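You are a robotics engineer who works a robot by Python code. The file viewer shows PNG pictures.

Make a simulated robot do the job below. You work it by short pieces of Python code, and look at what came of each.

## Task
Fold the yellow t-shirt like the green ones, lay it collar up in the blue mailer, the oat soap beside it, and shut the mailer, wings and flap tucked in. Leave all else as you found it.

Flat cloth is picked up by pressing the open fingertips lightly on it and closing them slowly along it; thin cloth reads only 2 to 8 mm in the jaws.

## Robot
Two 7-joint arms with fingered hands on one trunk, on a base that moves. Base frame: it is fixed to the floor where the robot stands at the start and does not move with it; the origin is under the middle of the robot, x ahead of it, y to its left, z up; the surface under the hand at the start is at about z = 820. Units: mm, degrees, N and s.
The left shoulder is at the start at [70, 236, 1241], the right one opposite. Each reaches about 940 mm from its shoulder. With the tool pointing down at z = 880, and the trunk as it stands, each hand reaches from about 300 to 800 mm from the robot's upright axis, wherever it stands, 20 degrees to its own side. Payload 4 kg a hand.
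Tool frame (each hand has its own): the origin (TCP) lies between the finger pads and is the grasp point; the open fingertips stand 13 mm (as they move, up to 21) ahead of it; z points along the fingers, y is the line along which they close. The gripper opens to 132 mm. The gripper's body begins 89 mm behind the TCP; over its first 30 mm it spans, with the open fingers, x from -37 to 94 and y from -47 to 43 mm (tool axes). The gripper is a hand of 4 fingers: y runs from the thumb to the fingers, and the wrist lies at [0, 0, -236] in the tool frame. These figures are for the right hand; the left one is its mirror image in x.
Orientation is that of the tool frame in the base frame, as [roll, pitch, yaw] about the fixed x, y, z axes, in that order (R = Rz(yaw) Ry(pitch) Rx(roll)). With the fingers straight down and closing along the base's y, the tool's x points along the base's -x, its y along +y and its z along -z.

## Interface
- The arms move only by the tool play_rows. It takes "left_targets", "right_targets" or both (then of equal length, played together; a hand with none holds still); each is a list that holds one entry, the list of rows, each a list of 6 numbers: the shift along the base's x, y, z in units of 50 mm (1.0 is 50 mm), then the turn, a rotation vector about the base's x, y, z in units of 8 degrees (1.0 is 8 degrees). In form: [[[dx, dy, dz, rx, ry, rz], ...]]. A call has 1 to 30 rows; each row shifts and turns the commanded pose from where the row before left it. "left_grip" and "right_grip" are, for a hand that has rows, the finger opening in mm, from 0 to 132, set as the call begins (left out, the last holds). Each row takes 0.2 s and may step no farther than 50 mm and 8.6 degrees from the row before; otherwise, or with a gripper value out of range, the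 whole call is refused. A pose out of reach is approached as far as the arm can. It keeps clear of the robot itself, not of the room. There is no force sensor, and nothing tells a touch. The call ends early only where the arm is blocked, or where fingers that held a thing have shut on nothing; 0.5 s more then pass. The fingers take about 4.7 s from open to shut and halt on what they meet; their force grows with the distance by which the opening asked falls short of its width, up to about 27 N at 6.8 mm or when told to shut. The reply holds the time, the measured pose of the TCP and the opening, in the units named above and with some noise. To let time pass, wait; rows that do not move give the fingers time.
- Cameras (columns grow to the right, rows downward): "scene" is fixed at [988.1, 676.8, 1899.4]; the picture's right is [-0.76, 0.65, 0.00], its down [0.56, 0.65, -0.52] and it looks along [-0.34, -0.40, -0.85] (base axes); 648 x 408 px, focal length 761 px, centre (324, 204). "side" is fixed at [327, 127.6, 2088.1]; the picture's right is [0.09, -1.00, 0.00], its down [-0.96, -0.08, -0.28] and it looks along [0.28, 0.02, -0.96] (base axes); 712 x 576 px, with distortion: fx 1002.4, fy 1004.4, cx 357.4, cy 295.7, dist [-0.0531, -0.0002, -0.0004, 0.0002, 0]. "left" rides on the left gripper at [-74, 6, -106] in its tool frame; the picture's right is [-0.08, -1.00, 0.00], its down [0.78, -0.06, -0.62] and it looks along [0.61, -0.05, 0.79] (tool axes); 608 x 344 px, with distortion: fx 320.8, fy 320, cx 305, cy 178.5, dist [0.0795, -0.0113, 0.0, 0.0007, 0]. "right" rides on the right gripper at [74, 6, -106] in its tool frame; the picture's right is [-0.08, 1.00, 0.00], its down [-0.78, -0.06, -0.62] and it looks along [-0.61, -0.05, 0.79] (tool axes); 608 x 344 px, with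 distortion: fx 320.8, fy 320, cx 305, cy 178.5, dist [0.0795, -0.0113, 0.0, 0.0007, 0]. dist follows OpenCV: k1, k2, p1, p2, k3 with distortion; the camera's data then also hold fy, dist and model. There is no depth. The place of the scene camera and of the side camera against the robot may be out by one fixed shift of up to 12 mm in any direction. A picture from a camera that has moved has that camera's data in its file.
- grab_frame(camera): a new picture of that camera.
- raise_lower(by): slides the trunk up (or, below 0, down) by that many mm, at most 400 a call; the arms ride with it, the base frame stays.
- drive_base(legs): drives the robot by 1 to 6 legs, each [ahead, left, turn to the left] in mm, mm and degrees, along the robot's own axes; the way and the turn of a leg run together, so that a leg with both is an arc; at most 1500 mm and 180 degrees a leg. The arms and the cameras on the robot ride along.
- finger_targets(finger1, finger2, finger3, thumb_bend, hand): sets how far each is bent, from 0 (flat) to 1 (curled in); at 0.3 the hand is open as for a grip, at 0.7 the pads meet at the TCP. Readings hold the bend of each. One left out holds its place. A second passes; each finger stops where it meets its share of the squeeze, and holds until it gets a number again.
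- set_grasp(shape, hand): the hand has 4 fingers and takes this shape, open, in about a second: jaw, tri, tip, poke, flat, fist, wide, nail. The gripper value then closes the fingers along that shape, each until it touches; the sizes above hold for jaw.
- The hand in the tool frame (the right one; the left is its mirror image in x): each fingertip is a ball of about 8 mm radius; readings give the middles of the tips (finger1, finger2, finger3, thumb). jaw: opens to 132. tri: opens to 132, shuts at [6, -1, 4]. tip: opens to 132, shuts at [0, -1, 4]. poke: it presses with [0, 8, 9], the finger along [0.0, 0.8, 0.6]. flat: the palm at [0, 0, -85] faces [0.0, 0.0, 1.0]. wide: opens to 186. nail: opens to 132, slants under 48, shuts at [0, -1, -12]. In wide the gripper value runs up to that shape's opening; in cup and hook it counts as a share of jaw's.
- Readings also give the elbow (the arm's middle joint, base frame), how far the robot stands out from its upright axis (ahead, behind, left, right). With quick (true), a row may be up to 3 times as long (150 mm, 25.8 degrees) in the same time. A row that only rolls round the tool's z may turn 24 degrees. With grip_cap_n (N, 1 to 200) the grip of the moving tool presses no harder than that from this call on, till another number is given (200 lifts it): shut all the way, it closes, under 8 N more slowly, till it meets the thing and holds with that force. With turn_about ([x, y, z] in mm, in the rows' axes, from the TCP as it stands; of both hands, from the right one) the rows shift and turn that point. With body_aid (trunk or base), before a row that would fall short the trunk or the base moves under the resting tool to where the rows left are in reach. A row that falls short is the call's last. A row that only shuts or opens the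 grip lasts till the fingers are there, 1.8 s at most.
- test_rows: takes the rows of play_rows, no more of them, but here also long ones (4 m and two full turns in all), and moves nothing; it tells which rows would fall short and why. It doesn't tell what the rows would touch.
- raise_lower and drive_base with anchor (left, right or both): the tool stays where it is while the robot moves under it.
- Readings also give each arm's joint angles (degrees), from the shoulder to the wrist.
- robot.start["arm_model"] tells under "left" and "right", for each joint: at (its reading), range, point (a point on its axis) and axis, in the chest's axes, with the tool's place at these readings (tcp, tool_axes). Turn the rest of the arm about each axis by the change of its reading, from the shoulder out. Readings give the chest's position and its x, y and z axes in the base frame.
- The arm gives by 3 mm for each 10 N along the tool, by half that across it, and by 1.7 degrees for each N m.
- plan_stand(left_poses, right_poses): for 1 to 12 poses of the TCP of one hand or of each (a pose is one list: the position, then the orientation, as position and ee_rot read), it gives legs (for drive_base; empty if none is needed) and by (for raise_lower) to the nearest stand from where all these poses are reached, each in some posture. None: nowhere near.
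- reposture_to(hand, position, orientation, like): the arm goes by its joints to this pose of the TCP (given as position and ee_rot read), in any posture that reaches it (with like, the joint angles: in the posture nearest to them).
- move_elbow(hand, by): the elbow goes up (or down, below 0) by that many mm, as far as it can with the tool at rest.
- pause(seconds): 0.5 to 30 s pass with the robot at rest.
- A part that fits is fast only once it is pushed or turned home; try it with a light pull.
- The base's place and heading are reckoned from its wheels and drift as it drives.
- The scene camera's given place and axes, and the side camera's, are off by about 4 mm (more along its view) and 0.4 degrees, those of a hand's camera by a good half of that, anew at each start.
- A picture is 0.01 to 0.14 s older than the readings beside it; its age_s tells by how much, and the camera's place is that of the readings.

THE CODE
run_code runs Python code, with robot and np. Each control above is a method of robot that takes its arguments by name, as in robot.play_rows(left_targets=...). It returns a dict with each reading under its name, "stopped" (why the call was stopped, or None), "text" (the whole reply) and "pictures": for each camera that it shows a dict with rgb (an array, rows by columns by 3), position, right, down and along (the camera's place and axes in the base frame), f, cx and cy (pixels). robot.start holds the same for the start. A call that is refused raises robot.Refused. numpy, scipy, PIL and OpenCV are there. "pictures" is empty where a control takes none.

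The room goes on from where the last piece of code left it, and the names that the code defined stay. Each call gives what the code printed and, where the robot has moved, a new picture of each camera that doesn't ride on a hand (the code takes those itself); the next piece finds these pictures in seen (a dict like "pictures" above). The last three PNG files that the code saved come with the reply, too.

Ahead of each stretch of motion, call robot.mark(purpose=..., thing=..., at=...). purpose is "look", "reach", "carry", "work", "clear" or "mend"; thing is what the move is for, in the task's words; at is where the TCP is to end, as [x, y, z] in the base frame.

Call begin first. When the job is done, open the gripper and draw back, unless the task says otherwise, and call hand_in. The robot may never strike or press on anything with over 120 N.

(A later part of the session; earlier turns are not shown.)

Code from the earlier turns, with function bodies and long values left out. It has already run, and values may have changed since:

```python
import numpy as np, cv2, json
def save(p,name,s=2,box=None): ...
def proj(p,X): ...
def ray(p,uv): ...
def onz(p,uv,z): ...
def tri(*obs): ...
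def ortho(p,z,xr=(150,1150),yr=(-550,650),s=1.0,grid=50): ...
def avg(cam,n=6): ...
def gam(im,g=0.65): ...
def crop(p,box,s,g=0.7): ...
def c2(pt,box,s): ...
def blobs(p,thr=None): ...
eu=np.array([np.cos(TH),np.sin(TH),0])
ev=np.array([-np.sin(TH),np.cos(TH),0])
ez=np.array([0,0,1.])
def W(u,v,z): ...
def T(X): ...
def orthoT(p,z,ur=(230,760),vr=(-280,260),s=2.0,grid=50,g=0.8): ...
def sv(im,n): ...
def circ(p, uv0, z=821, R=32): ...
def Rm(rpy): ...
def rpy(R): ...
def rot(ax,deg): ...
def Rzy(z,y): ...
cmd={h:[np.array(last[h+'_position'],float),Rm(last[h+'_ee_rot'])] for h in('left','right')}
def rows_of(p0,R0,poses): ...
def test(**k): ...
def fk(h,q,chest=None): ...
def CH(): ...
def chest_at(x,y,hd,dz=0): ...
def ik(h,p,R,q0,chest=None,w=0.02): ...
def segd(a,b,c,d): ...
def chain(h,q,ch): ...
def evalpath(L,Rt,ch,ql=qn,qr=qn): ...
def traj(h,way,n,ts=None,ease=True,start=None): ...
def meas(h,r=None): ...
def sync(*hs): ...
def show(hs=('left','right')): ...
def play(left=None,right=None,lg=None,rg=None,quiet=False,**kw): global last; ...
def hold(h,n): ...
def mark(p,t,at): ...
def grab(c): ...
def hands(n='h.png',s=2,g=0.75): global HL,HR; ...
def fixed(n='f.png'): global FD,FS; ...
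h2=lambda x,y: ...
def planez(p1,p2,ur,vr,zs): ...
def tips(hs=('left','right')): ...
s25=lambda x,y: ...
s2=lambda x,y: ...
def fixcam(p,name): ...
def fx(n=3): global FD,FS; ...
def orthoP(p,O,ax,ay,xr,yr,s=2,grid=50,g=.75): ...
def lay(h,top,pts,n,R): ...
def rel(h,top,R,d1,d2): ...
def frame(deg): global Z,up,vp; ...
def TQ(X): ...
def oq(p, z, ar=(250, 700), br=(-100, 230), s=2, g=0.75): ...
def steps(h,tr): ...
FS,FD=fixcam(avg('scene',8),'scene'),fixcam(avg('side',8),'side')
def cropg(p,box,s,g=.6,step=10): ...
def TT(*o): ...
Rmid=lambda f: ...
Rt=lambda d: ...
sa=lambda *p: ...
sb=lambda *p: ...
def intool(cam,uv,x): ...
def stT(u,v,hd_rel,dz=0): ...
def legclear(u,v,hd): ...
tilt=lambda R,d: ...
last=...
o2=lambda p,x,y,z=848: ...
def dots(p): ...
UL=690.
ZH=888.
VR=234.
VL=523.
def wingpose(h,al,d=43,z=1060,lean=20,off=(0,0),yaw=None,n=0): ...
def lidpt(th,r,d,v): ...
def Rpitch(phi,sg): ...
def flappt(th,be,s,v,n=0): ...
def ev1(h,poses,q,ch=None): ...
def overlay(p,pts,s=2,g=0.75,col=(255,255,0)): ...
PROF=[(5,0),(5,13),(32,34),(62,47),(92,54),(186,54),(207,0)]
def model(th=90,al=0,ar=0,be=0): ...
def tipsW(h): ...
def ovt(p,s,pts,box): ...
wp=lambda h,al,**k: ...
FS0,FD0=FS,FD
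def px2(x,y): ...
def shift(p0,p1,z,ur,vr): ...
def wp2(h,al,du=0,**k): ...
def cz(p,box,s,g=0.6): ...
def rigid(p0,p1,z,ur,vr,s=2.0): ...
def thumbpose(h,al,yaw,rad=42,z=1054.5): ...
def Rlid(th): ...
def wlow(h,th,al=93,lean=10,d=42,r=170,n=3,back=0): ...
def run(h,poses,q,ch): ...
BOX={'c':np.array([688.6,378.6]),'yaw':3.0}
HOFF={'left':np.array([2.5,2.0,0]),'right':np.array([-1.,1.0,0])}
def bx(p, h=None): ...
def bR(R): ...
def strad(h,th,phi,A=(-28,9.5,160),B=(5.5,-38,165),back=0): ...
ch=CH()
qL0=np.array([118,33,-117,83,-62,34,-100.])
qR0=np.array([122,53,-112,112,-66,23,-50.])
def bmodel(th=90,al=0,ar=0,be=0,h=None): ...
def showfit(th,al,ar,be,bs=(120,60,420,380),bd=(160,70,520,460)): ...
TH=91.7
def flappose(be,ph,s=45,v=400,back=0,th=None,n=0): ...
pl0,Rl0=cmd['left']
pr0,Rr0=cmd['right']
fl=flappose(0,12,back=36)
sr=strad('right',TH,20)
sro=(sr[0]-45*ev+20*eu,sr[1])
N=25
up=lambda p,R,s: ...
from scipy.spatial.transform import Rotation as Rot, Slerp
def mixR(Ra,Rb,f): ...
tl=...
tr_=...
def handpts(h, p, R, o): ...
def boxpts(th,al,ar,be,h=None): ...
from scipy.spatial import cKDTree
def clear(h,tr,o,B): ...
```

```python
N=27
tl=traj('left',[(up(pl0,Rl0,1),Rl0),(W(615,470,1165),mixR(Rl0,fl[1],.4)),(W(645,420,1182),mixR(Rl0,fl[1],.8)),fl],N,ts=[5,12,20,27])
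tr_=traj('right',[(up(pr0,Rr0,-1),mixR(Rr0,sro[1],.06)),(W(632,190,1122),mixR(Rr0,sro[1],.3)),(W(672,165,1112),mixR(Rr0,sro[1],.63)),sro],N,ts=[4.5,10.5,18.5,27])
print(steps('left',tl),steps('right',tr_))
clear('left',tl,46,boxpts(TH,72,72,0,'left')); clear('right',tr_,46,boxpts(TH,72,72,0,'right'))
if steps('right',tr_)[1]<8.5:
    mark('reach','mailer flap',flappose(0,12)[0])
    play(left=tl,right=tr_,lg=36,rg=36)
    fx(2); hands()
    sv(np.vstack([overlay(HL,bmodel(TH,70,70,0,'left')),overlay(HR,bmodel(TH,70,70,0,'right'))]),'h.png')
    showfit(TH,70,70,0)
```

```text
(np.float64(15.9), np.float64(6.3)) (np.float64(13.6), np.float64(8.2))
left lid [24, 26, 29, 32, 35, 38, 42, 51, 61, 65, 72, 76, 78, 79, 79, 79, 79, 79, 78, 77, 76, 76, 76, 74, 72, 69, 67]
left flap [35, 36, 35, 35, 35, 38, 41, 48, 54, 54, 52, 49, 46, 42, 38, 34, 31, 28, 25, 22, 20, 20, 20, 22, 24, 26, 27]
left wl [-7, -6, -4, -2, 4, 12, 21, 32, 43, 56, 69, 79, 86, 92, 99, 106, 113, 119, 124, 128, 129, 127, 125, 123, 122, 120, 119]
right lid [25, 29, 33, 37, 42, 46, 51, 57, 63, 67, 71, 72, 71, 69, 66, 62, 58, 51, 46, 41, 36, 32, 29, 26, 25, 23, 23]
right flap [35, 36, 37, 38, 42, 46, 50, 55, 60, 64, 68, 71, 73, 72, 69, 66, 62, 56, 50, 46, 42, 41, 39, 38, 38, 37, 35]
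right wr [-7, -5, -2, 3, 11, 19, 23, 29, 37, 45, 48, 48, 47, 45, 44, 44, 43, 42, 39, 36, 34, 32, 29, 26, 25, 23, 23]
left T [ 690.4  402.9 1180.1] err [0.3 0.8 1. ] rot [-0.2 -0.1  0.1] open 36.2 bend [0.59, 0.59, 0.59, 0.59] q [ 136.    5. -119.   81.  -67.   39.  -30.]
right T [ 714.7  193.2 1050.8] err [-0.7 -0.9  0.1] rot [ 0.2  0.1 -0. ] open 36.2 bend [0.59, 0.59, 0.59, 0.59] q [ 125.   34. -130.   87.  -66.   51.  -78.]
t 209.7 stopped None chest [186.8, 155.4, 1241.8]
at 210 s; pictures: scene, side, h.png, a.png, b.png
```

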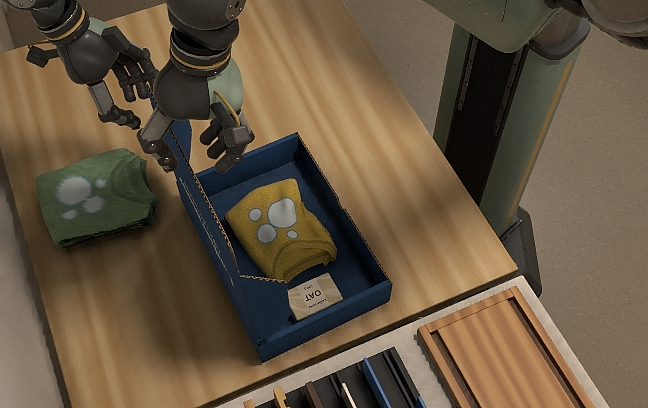

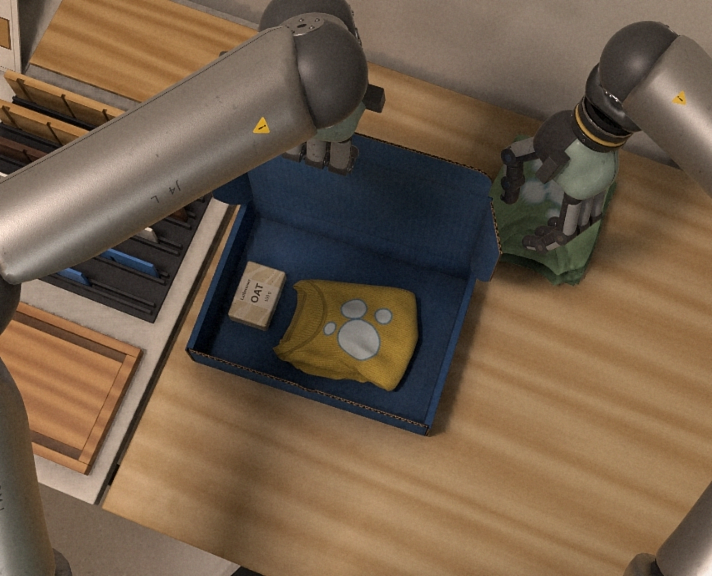

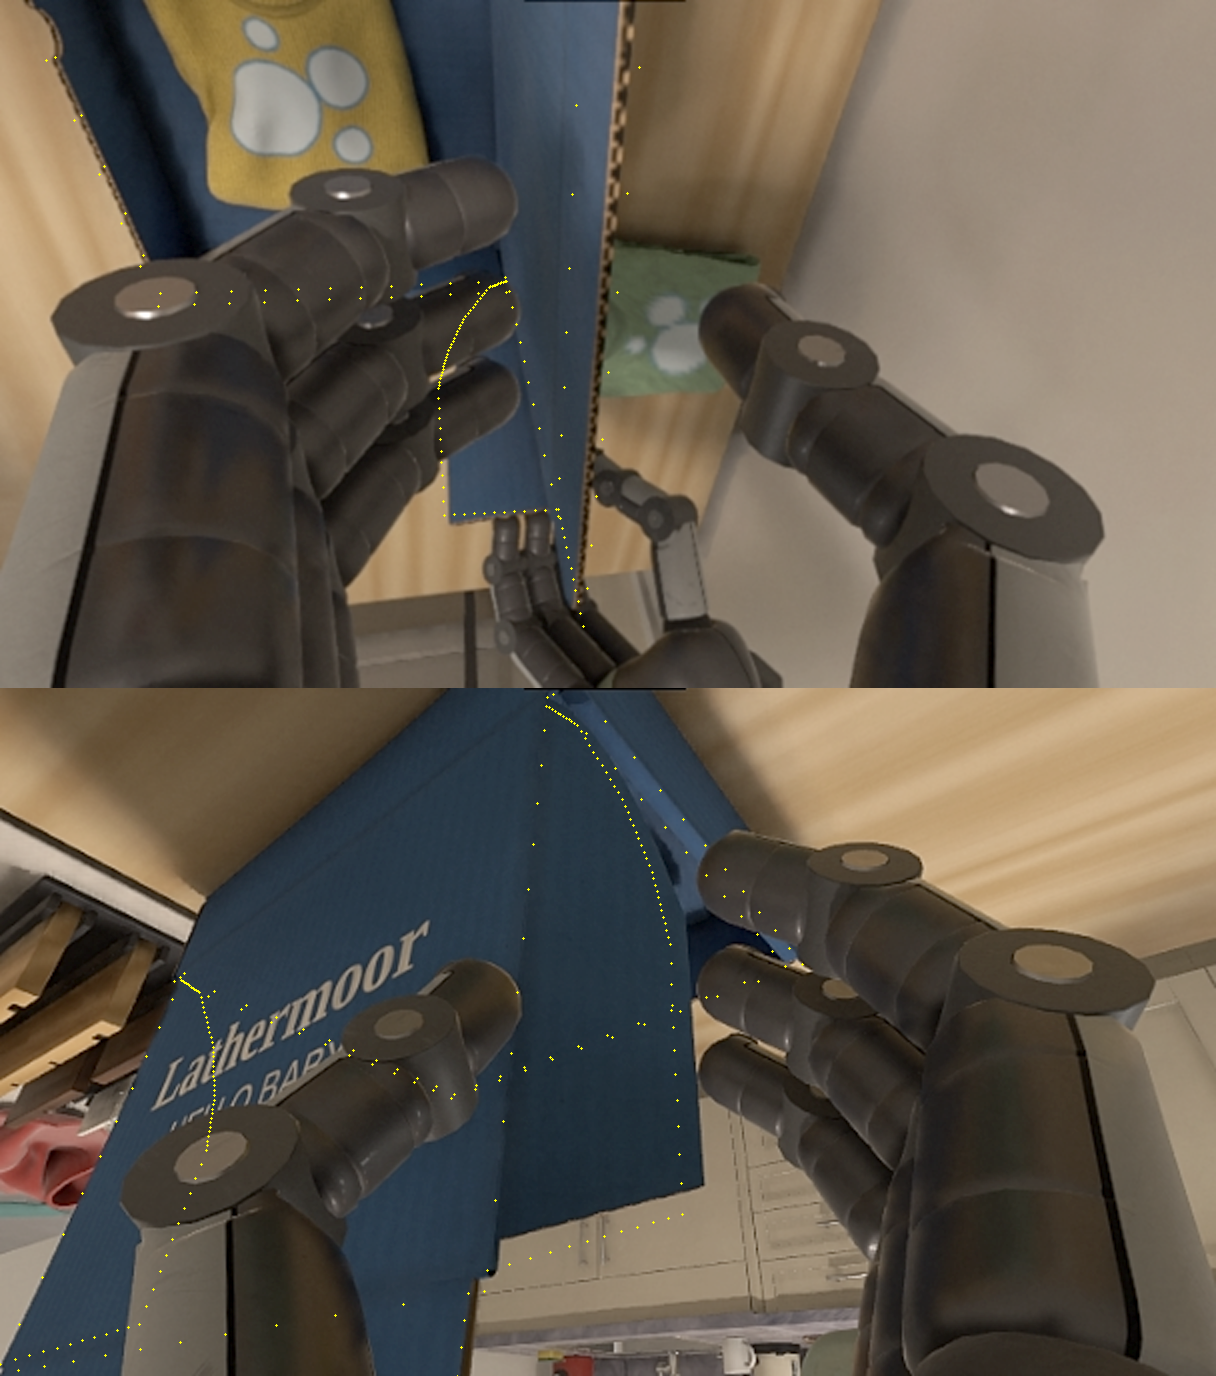

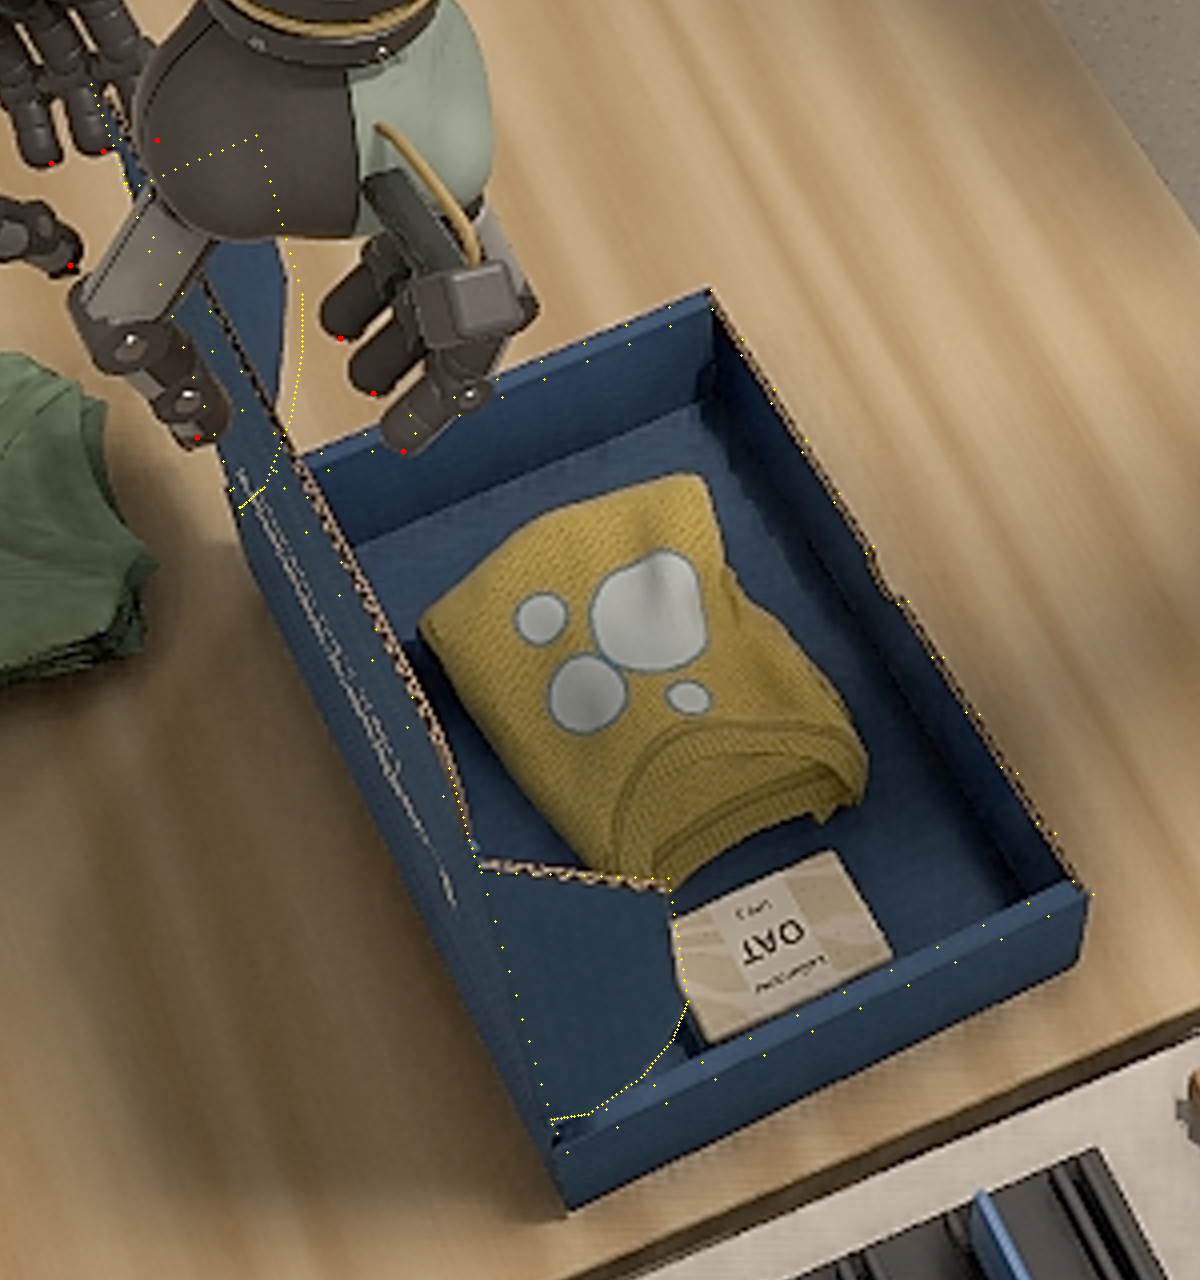

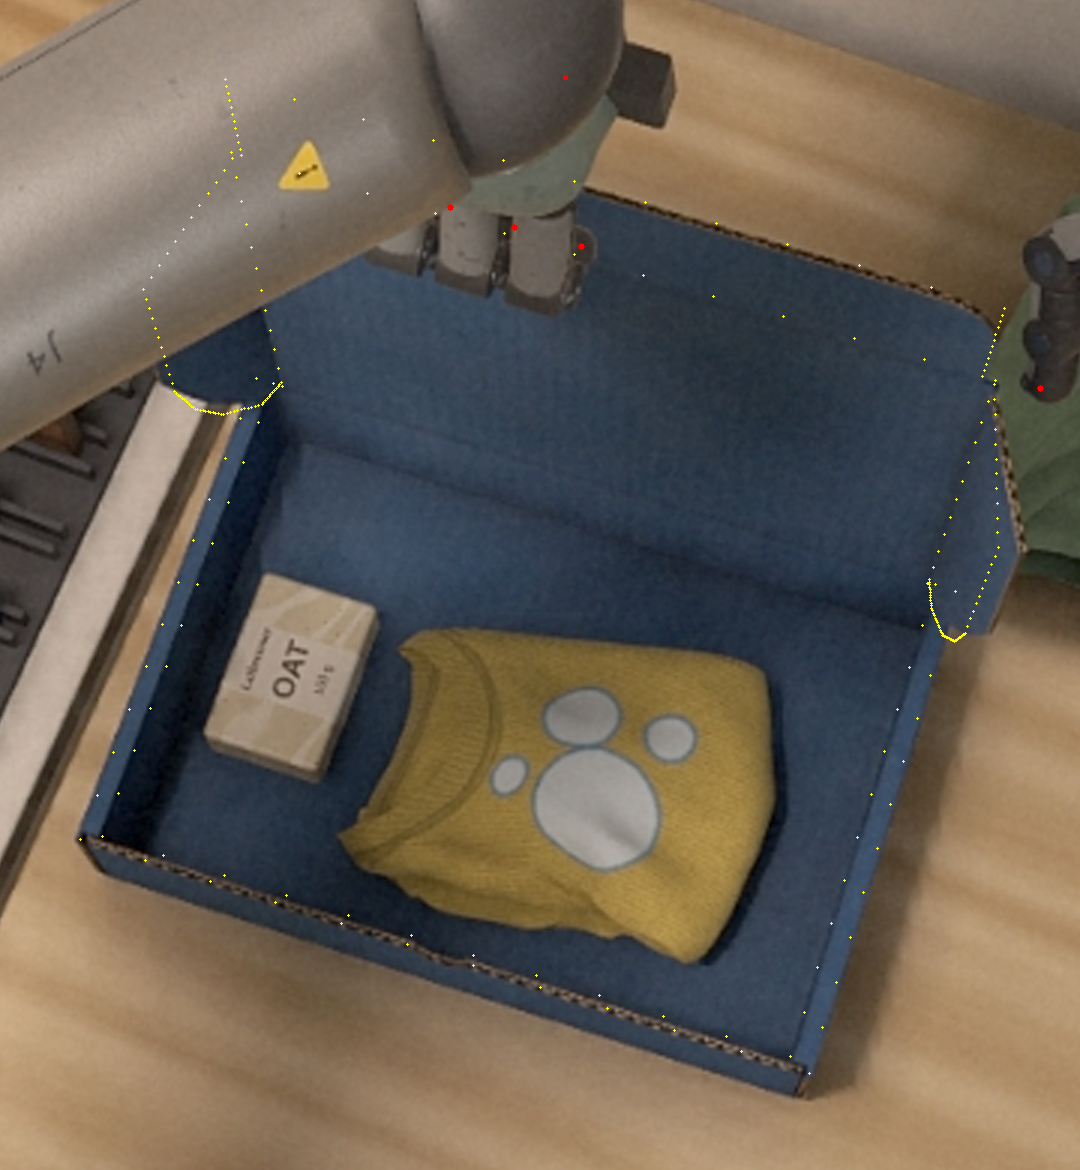

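```python
TH=91.0
def fp(be,ph,s=41,v=400,th=None):
    R=bR(Rpitch(ph,-1)); return bx(flappt(TH if th is None else th,be,s,v),'left')-4*R[:,2],R
g=fp(0,12)
t1=traj('left',[g],4); t1+=[t1[-1]]*4
t2=traj('left',[fp(b,p) for b,p in((6,24),(16,38),(28,49),(42,59),(56,68),(70,75),(85,82),(100,87))],16,ts=[12,26,38,50,62,74,87,100],start=g)
print(T(g[0]).round(),steps('left',t1+t2))
r=test(left=t1+t2)
if 'every row' in r['text']:
    mark('reach','mailer flap',g[0])
    play(left=t1,lg=0,grip_cap_n=15)
    print(last['left_fingertips'])
    hands()
```

```text
[ 694.  402. 1144.] (np.float64(11.2), np.float64(7.3))
left hand would fall short: row 21, 22, 23 (row 21: the arm would meet the robot's body; short by 3.0 mm and 2.0 degrees; another posture of the arm reaches the last pose; with body_aid the robot looks for a place from which the rows are in reach)
left fingertips at the last pose, as now bent (base frame): [[744.0, 227.0, 1067.0], [738.0, 205.0, 1067.0], [733.0, 182.0, 1067.0], [740.0, 204.0, 1121.0]]
at 210 s; pictures: scene, side
```

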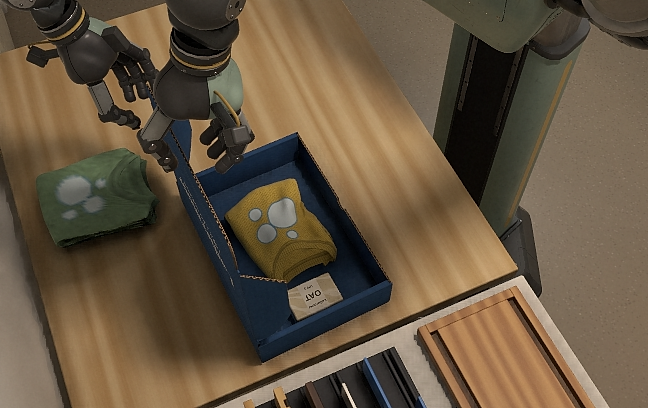

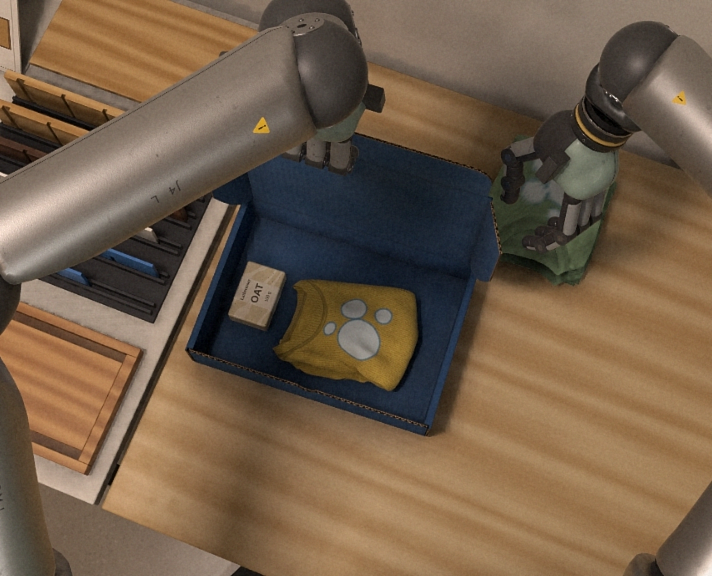

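```python
t2=traj('left',[fp(b,p) for b,p in((6,24),(16,38),(28,49),(42,58),(56,65),(70,70),(82,72),(95,73))],15,ts=[12,26,38,50,62,74,85,96],start=g)
print(steps('left',t1+t2))
r=test(left=t1+t2)
if 'every row' in r['text']:
    mark('reach','mailer flap',g[0])
    play(left=t1,lg=0,grip_cap_n=15)
    print(last['left_fingertips'])
    hands()
```

```text
(np.float64(11.2), np.float64(7.5))
every row is in reach
left fingertips at the last pose, as now bent (base frame): [[737.0, 229.0, 1072.0], [732.0, 206.0, 1072.0], [727.0, 184.0, 1072.0], [746.0, 203.0, 1123.0]]
left T [ 693.9  403.  1143.6] err [ 0.4  0.7 -0.3] rot [-0.2  0.   0.1] open 0.6 bend [0.71, 0.71, 0.71, 0.69] q [ 133.    6. -118.   83.  -65.   34.  -28.]
t 211.8 stopped None chest [187.0, 155.2, 1241.7]
[[-23.3, 7.0, 5.2], [-0.2, 7.4, 4.7], [23.6, 6.9, 5.0], [0.4, -9.7, 3.3]]
at 212 s; pictures: scene, side, h.png
```

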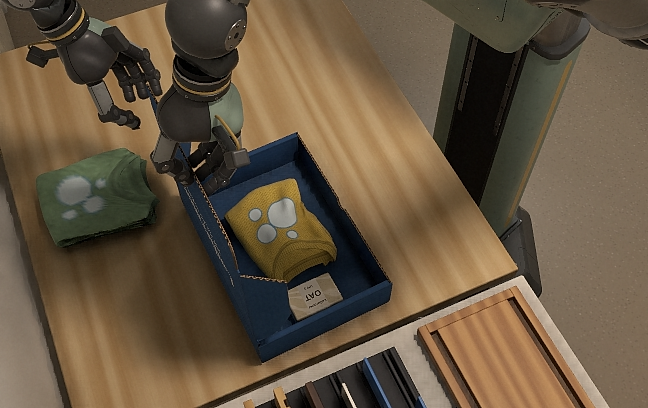

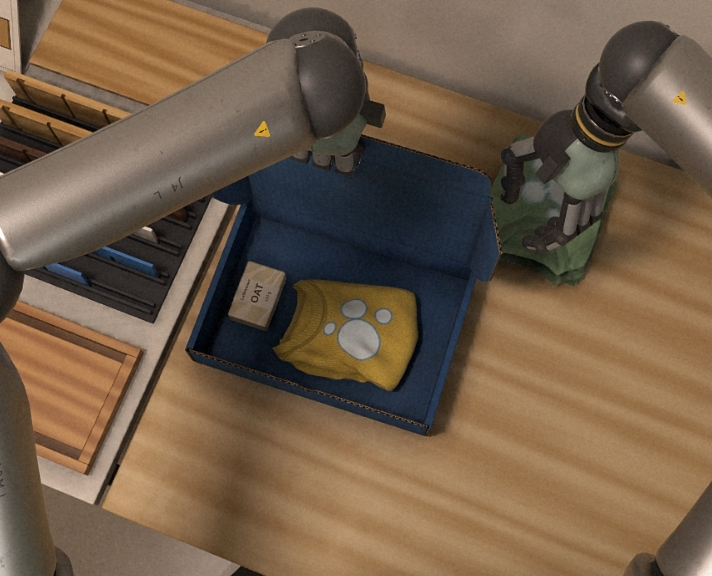

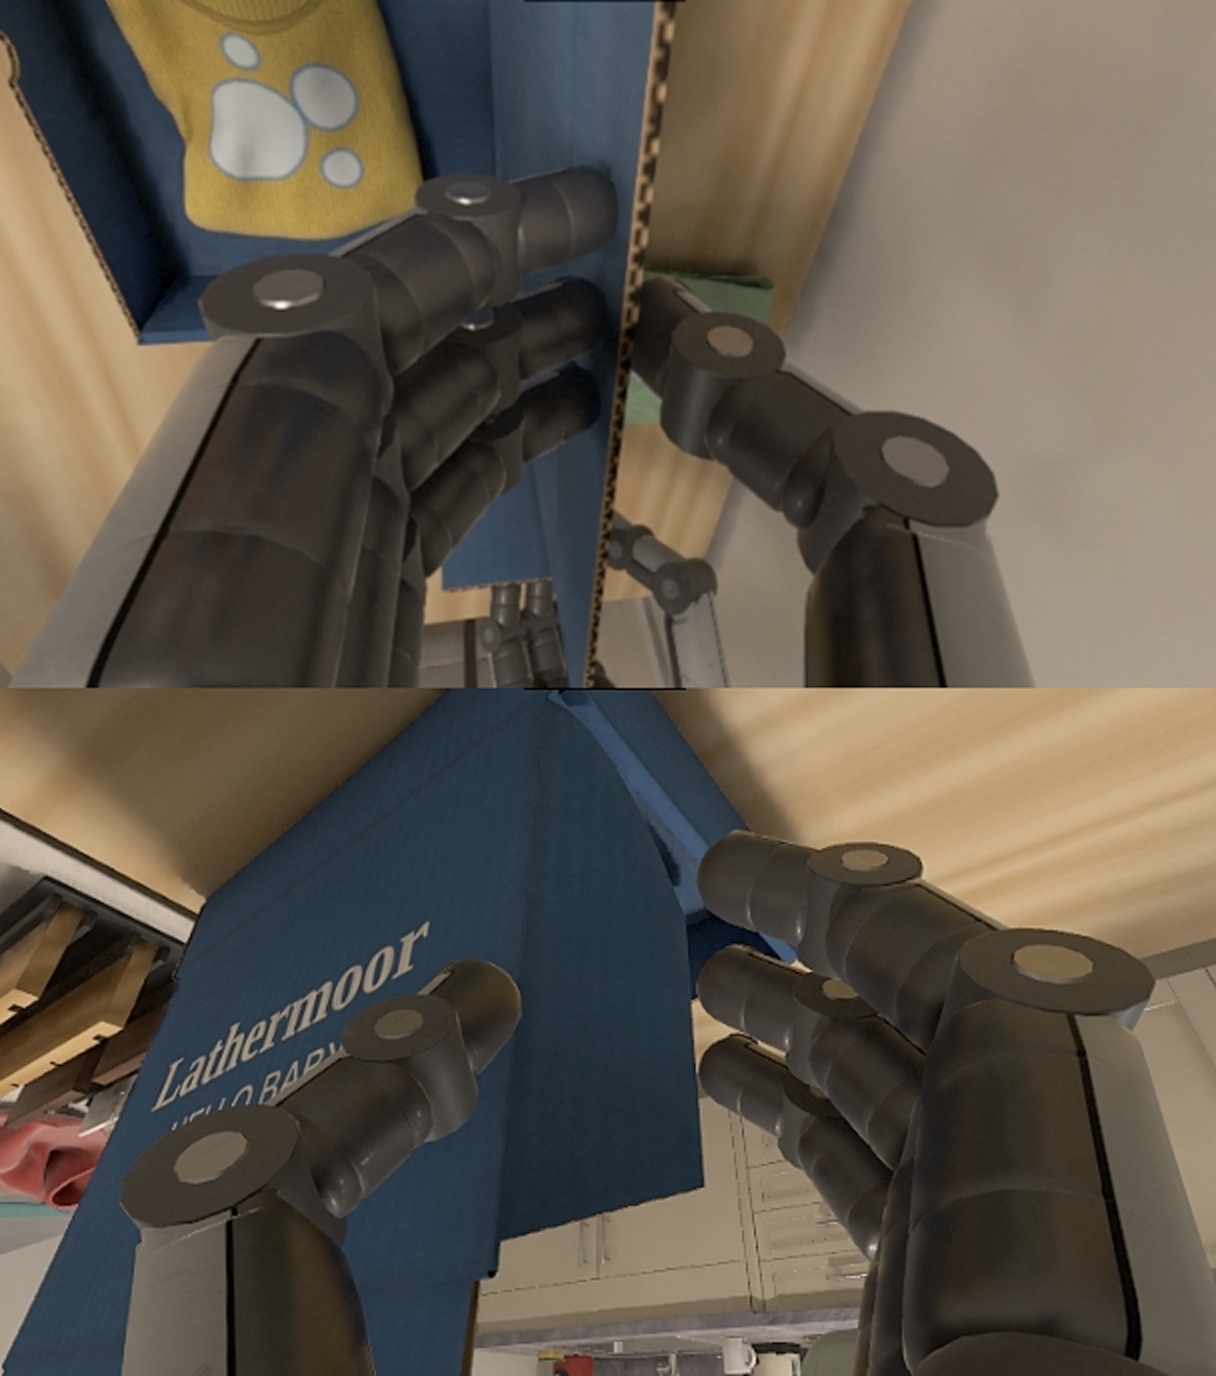

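```python
mark('work','mailer flap',t2[-1][0])
play(left=t2)
print(last['left_fingertips'])
fx(2); hands()
cc,f=rigid(FD0,FD,855,(510,600),(305,440)); print(cc,[f(*x) for x in[(690,234),(690,523),(478,222),(478,535)]])
showfit(TH,68,60,95)
```

```text
left T [ 649.1  399.2 1101.9] err [ 0.1 -0.7  4.6] rot [-0.3 -0.5 -0.4] open 0.0 bend [0.71, 0.71, 0.71, 0.69] q [ 128.    5. -127.  136.  -73.  -63.   32.]
t 215.2 stopped None chest [185.7, 155.2, 1242.0]
[[-23.0, 4.5, 5.3], [-0.4, 4.6, 4.6], [22.7, 5.3, 4.7], [0.2, -10.6, 2.6]]
0.7357828157385671 [(np.float64(700.6), np.float64(232.7)), (np.float64(686.0), np.float64(521.3)), (np.float64(489.5), np.float64(210.0)), (np.float64(473.7), np.float64(522.6))]
at 215 s; pictures: scene, side, h.png, a.png, b.png
```

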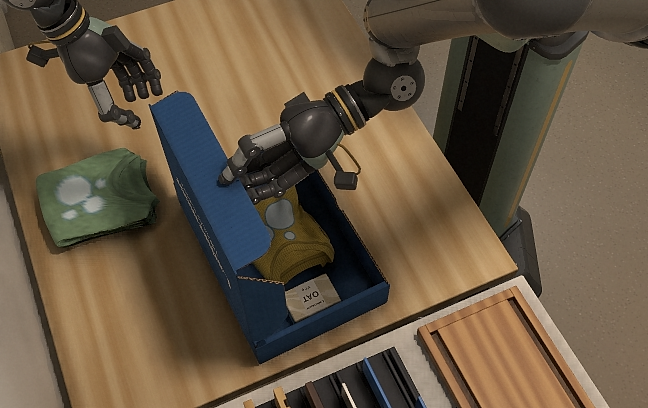

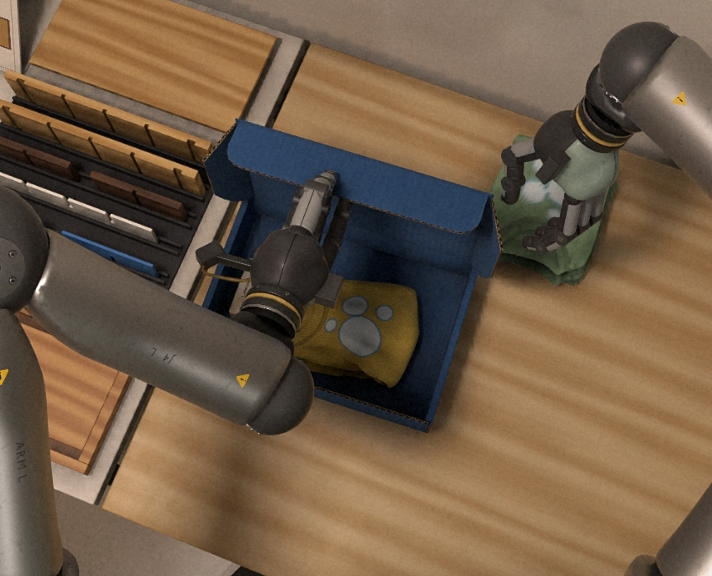

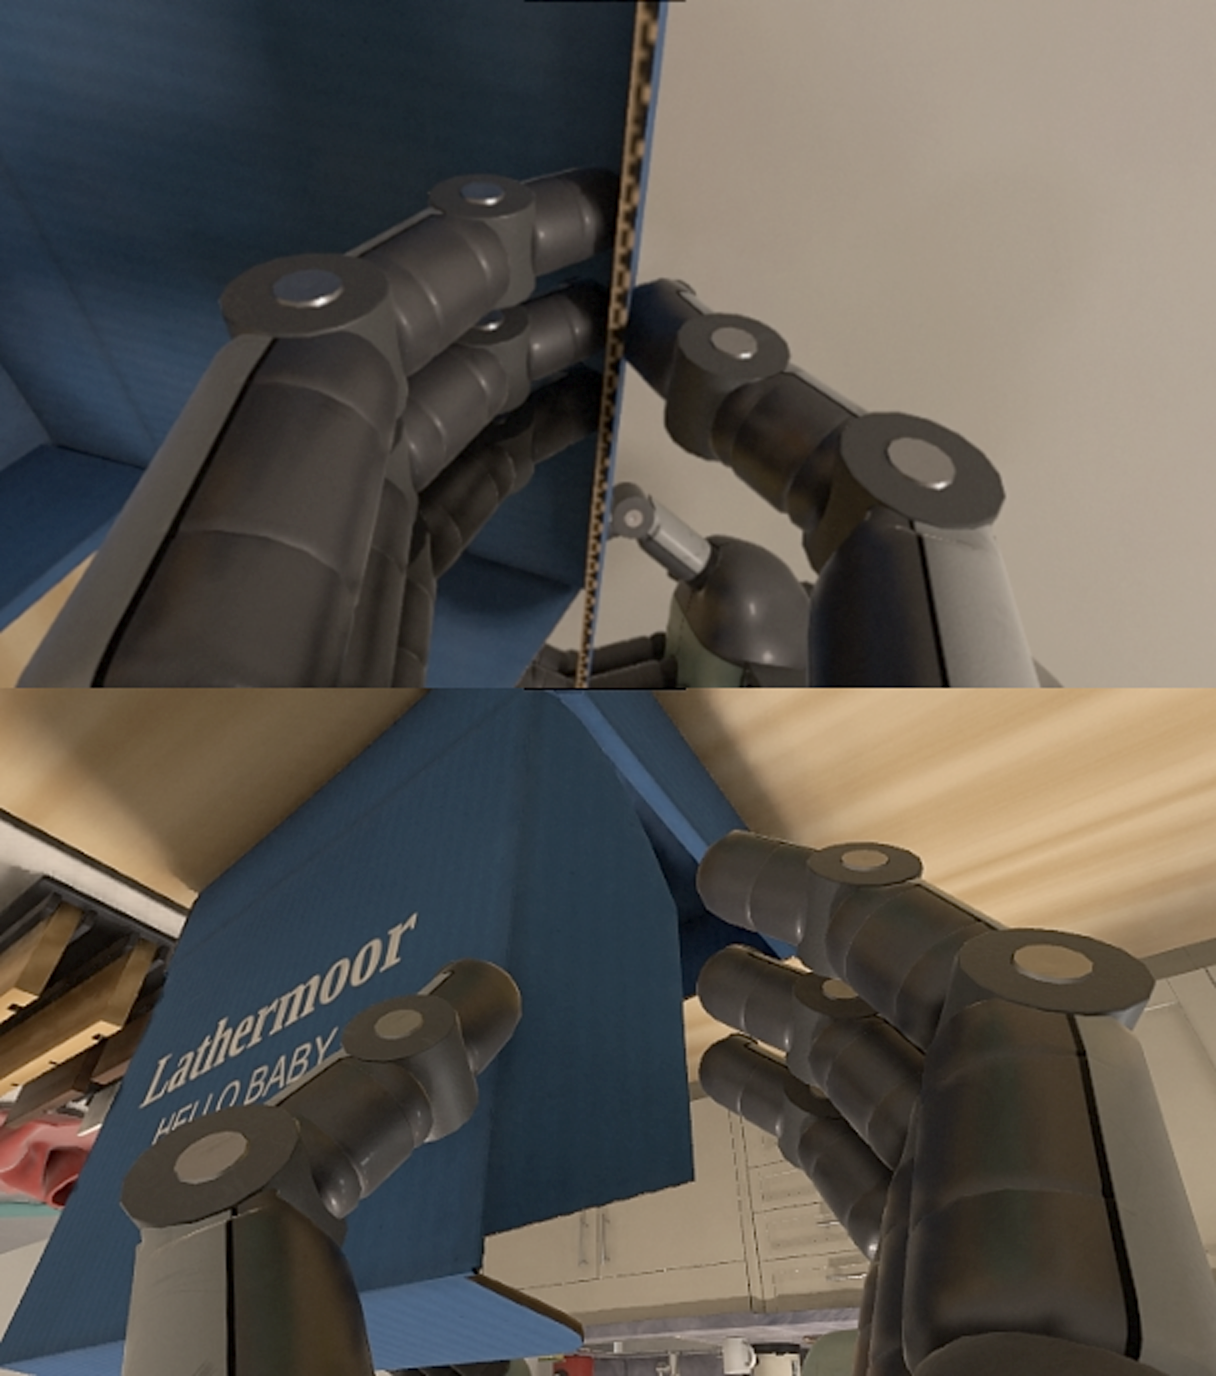

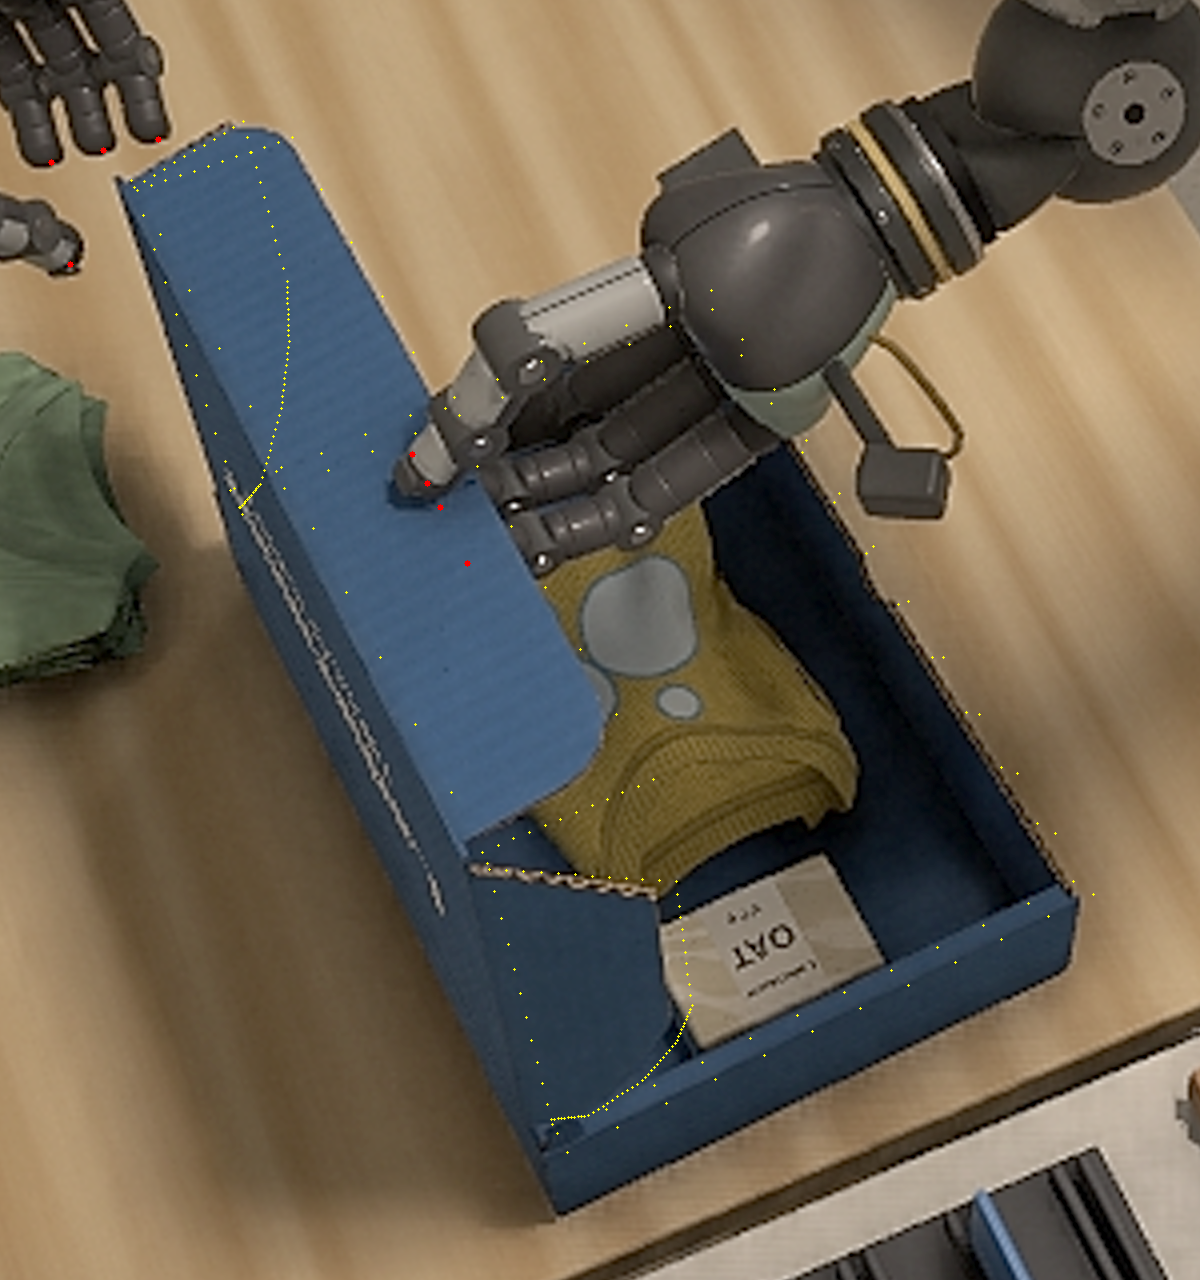

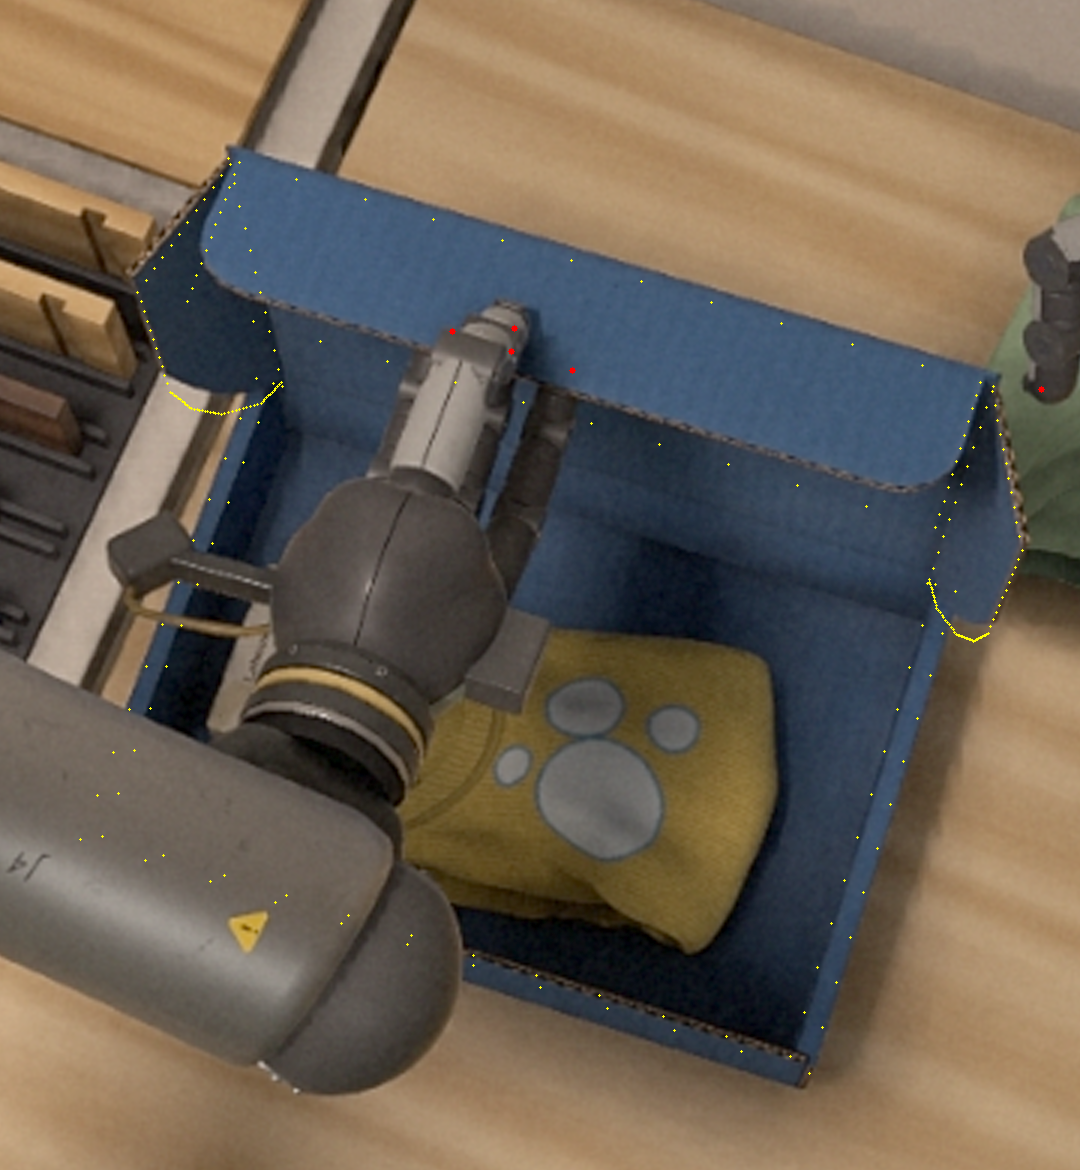

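```python
BOX={'c':np.array([693.3,377.0]),'yaw':2.9}; TH=90.5
pl0,Rl0=cmd['left']
sl=strad('left',TH,0); slo=(sl[0]+45*ev+18*eu,sl[1])
t1=traj('left',[(pl0+10*ez,Rl0)],6)
t2=traj('left',[(pl0+20*ez-24*eu+6*ev,mixR(Rl0,slo[1],.1)),(W(596,470,1150),mixR(Rl0,slo[1],.42)),(W(640,570,1135),mixR(Rl0,slo[1],.75)),slo],20,ts=[3.5,9,15,20],start=t1[-1])
print(T(slo[0]).round(),steps('left',t1+t2))
clear('left',t2,36,boxpts(TH,66,60,60,'left'))
clear('left',t2,36,boxpts(TH,66,60,75,'left'))
r=test(left=t1+t2)
```

```text
[ 704.  564. 1055.] (np.float64(30.6), np.float64(7.5))
left lid [42, 45, 50, 56, 61, 67, 75, 84, 90, 89, 79, 65, 54, 44, 31, 21, 16, 16, 20, 24]
left flap [0, -1, -1, 2, 6, 13, 22, 31, 36, 34, 26, 16, 23, 28, 27, 25, 20, 18, 24, 32]
left wl [102, 103, 104, 104, 102, 97, 90, 84, 79, 72, 64, 61, 52, 44, 32, 21, 18, 16, 20, 24]
left lid [42, 45, 50, 56, 61, 67, 75, 84, 90, 89, 79, 65, 54, 44, 31, 21, 16, 16, 20, 24]
left flap [13, 13, 13, 15, 18, 20, 24, 32, 40, 41, 36, 28, 32, 34, 30, 25, 20, 18, 24, 32]
left wl [102, 103, 104, 104, 102, 97, 90, 84, 79, 72, 64, 61, 52, 44, 32, 21, 18, 16, 20, 24]
every row is in reach
left fingertips at the last pose, as now bent (base frame): [[852.0, 361.0, 1050.0], [830.0, 353.0, 1051.0], [808.0, 346.0, 1052.0], [835.0, 338.0, 1051.0]]
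at 215 s; pictures: scene, side
```

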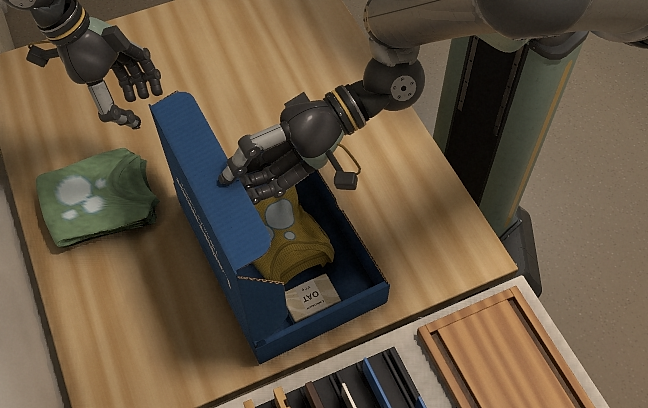

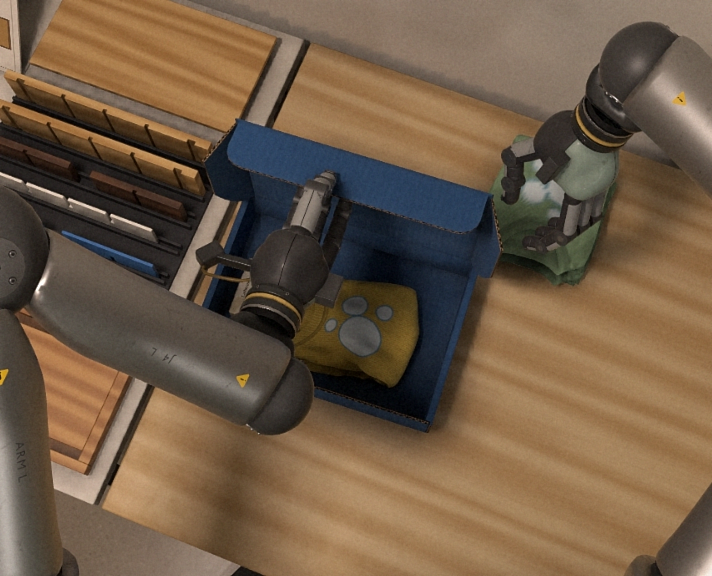

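```python
mark('clear','mailer flap',t1[-1][0])
play(left=t1,lg=36,grip_cap_n=200)
if last['left_opening']>28:
    mark('reach','mailer left wing',slo[0])
    play(left=t2)
fx(3); hands()
cc,f=rigid(FD0,FD,855,(510,630),(305,515)); print(cc,[f(*x) for x in[(690,234),(690,523),(478,222),(478,535)]])
sv(np.vstack([overlay(HL,bmodel(TH,66,60,60,'left')),overlay(HR,bmodel(TH,66,60,60,'right'))]),'h.png')
showfit(TH,66,60,60)
```

```text
left T [ 649.9  400.1 1107.4] err [0.9 0.2 0.1] rot [-0.  -0.1 -0.1] open 39.1 bend [0.59, 0.59, 0.59, 0.57] q [ 129.    5. -126.  136.  -72.  -61.   31.]
t 219.8 stopped None chest [186.8, 155.5, 1241.8]
left T [ 703.7  563.4 1055.9] err [ 0.1 -0.1  1.3] rot [ 0.1 -0.   0.1] open 36.8 bend [0.59, 0.59, 0.59, 0.58] q [ 120.   -2. -144.   55.  -70.   55. -118.]
t 224.4 stopped None chest [187.2, 156.0, 1241.9]
0.9139394000721249 [(np.float64(700.9), np.float64(234.7)), (np.float64(685.0), np.float64(523.2)), (np.float64(489.8), np.float64(211.1)), (np.float64(472.7), np.float64(523.6))]
at 224 s; pictures: scene, side, h.png, a.png, b.png
```

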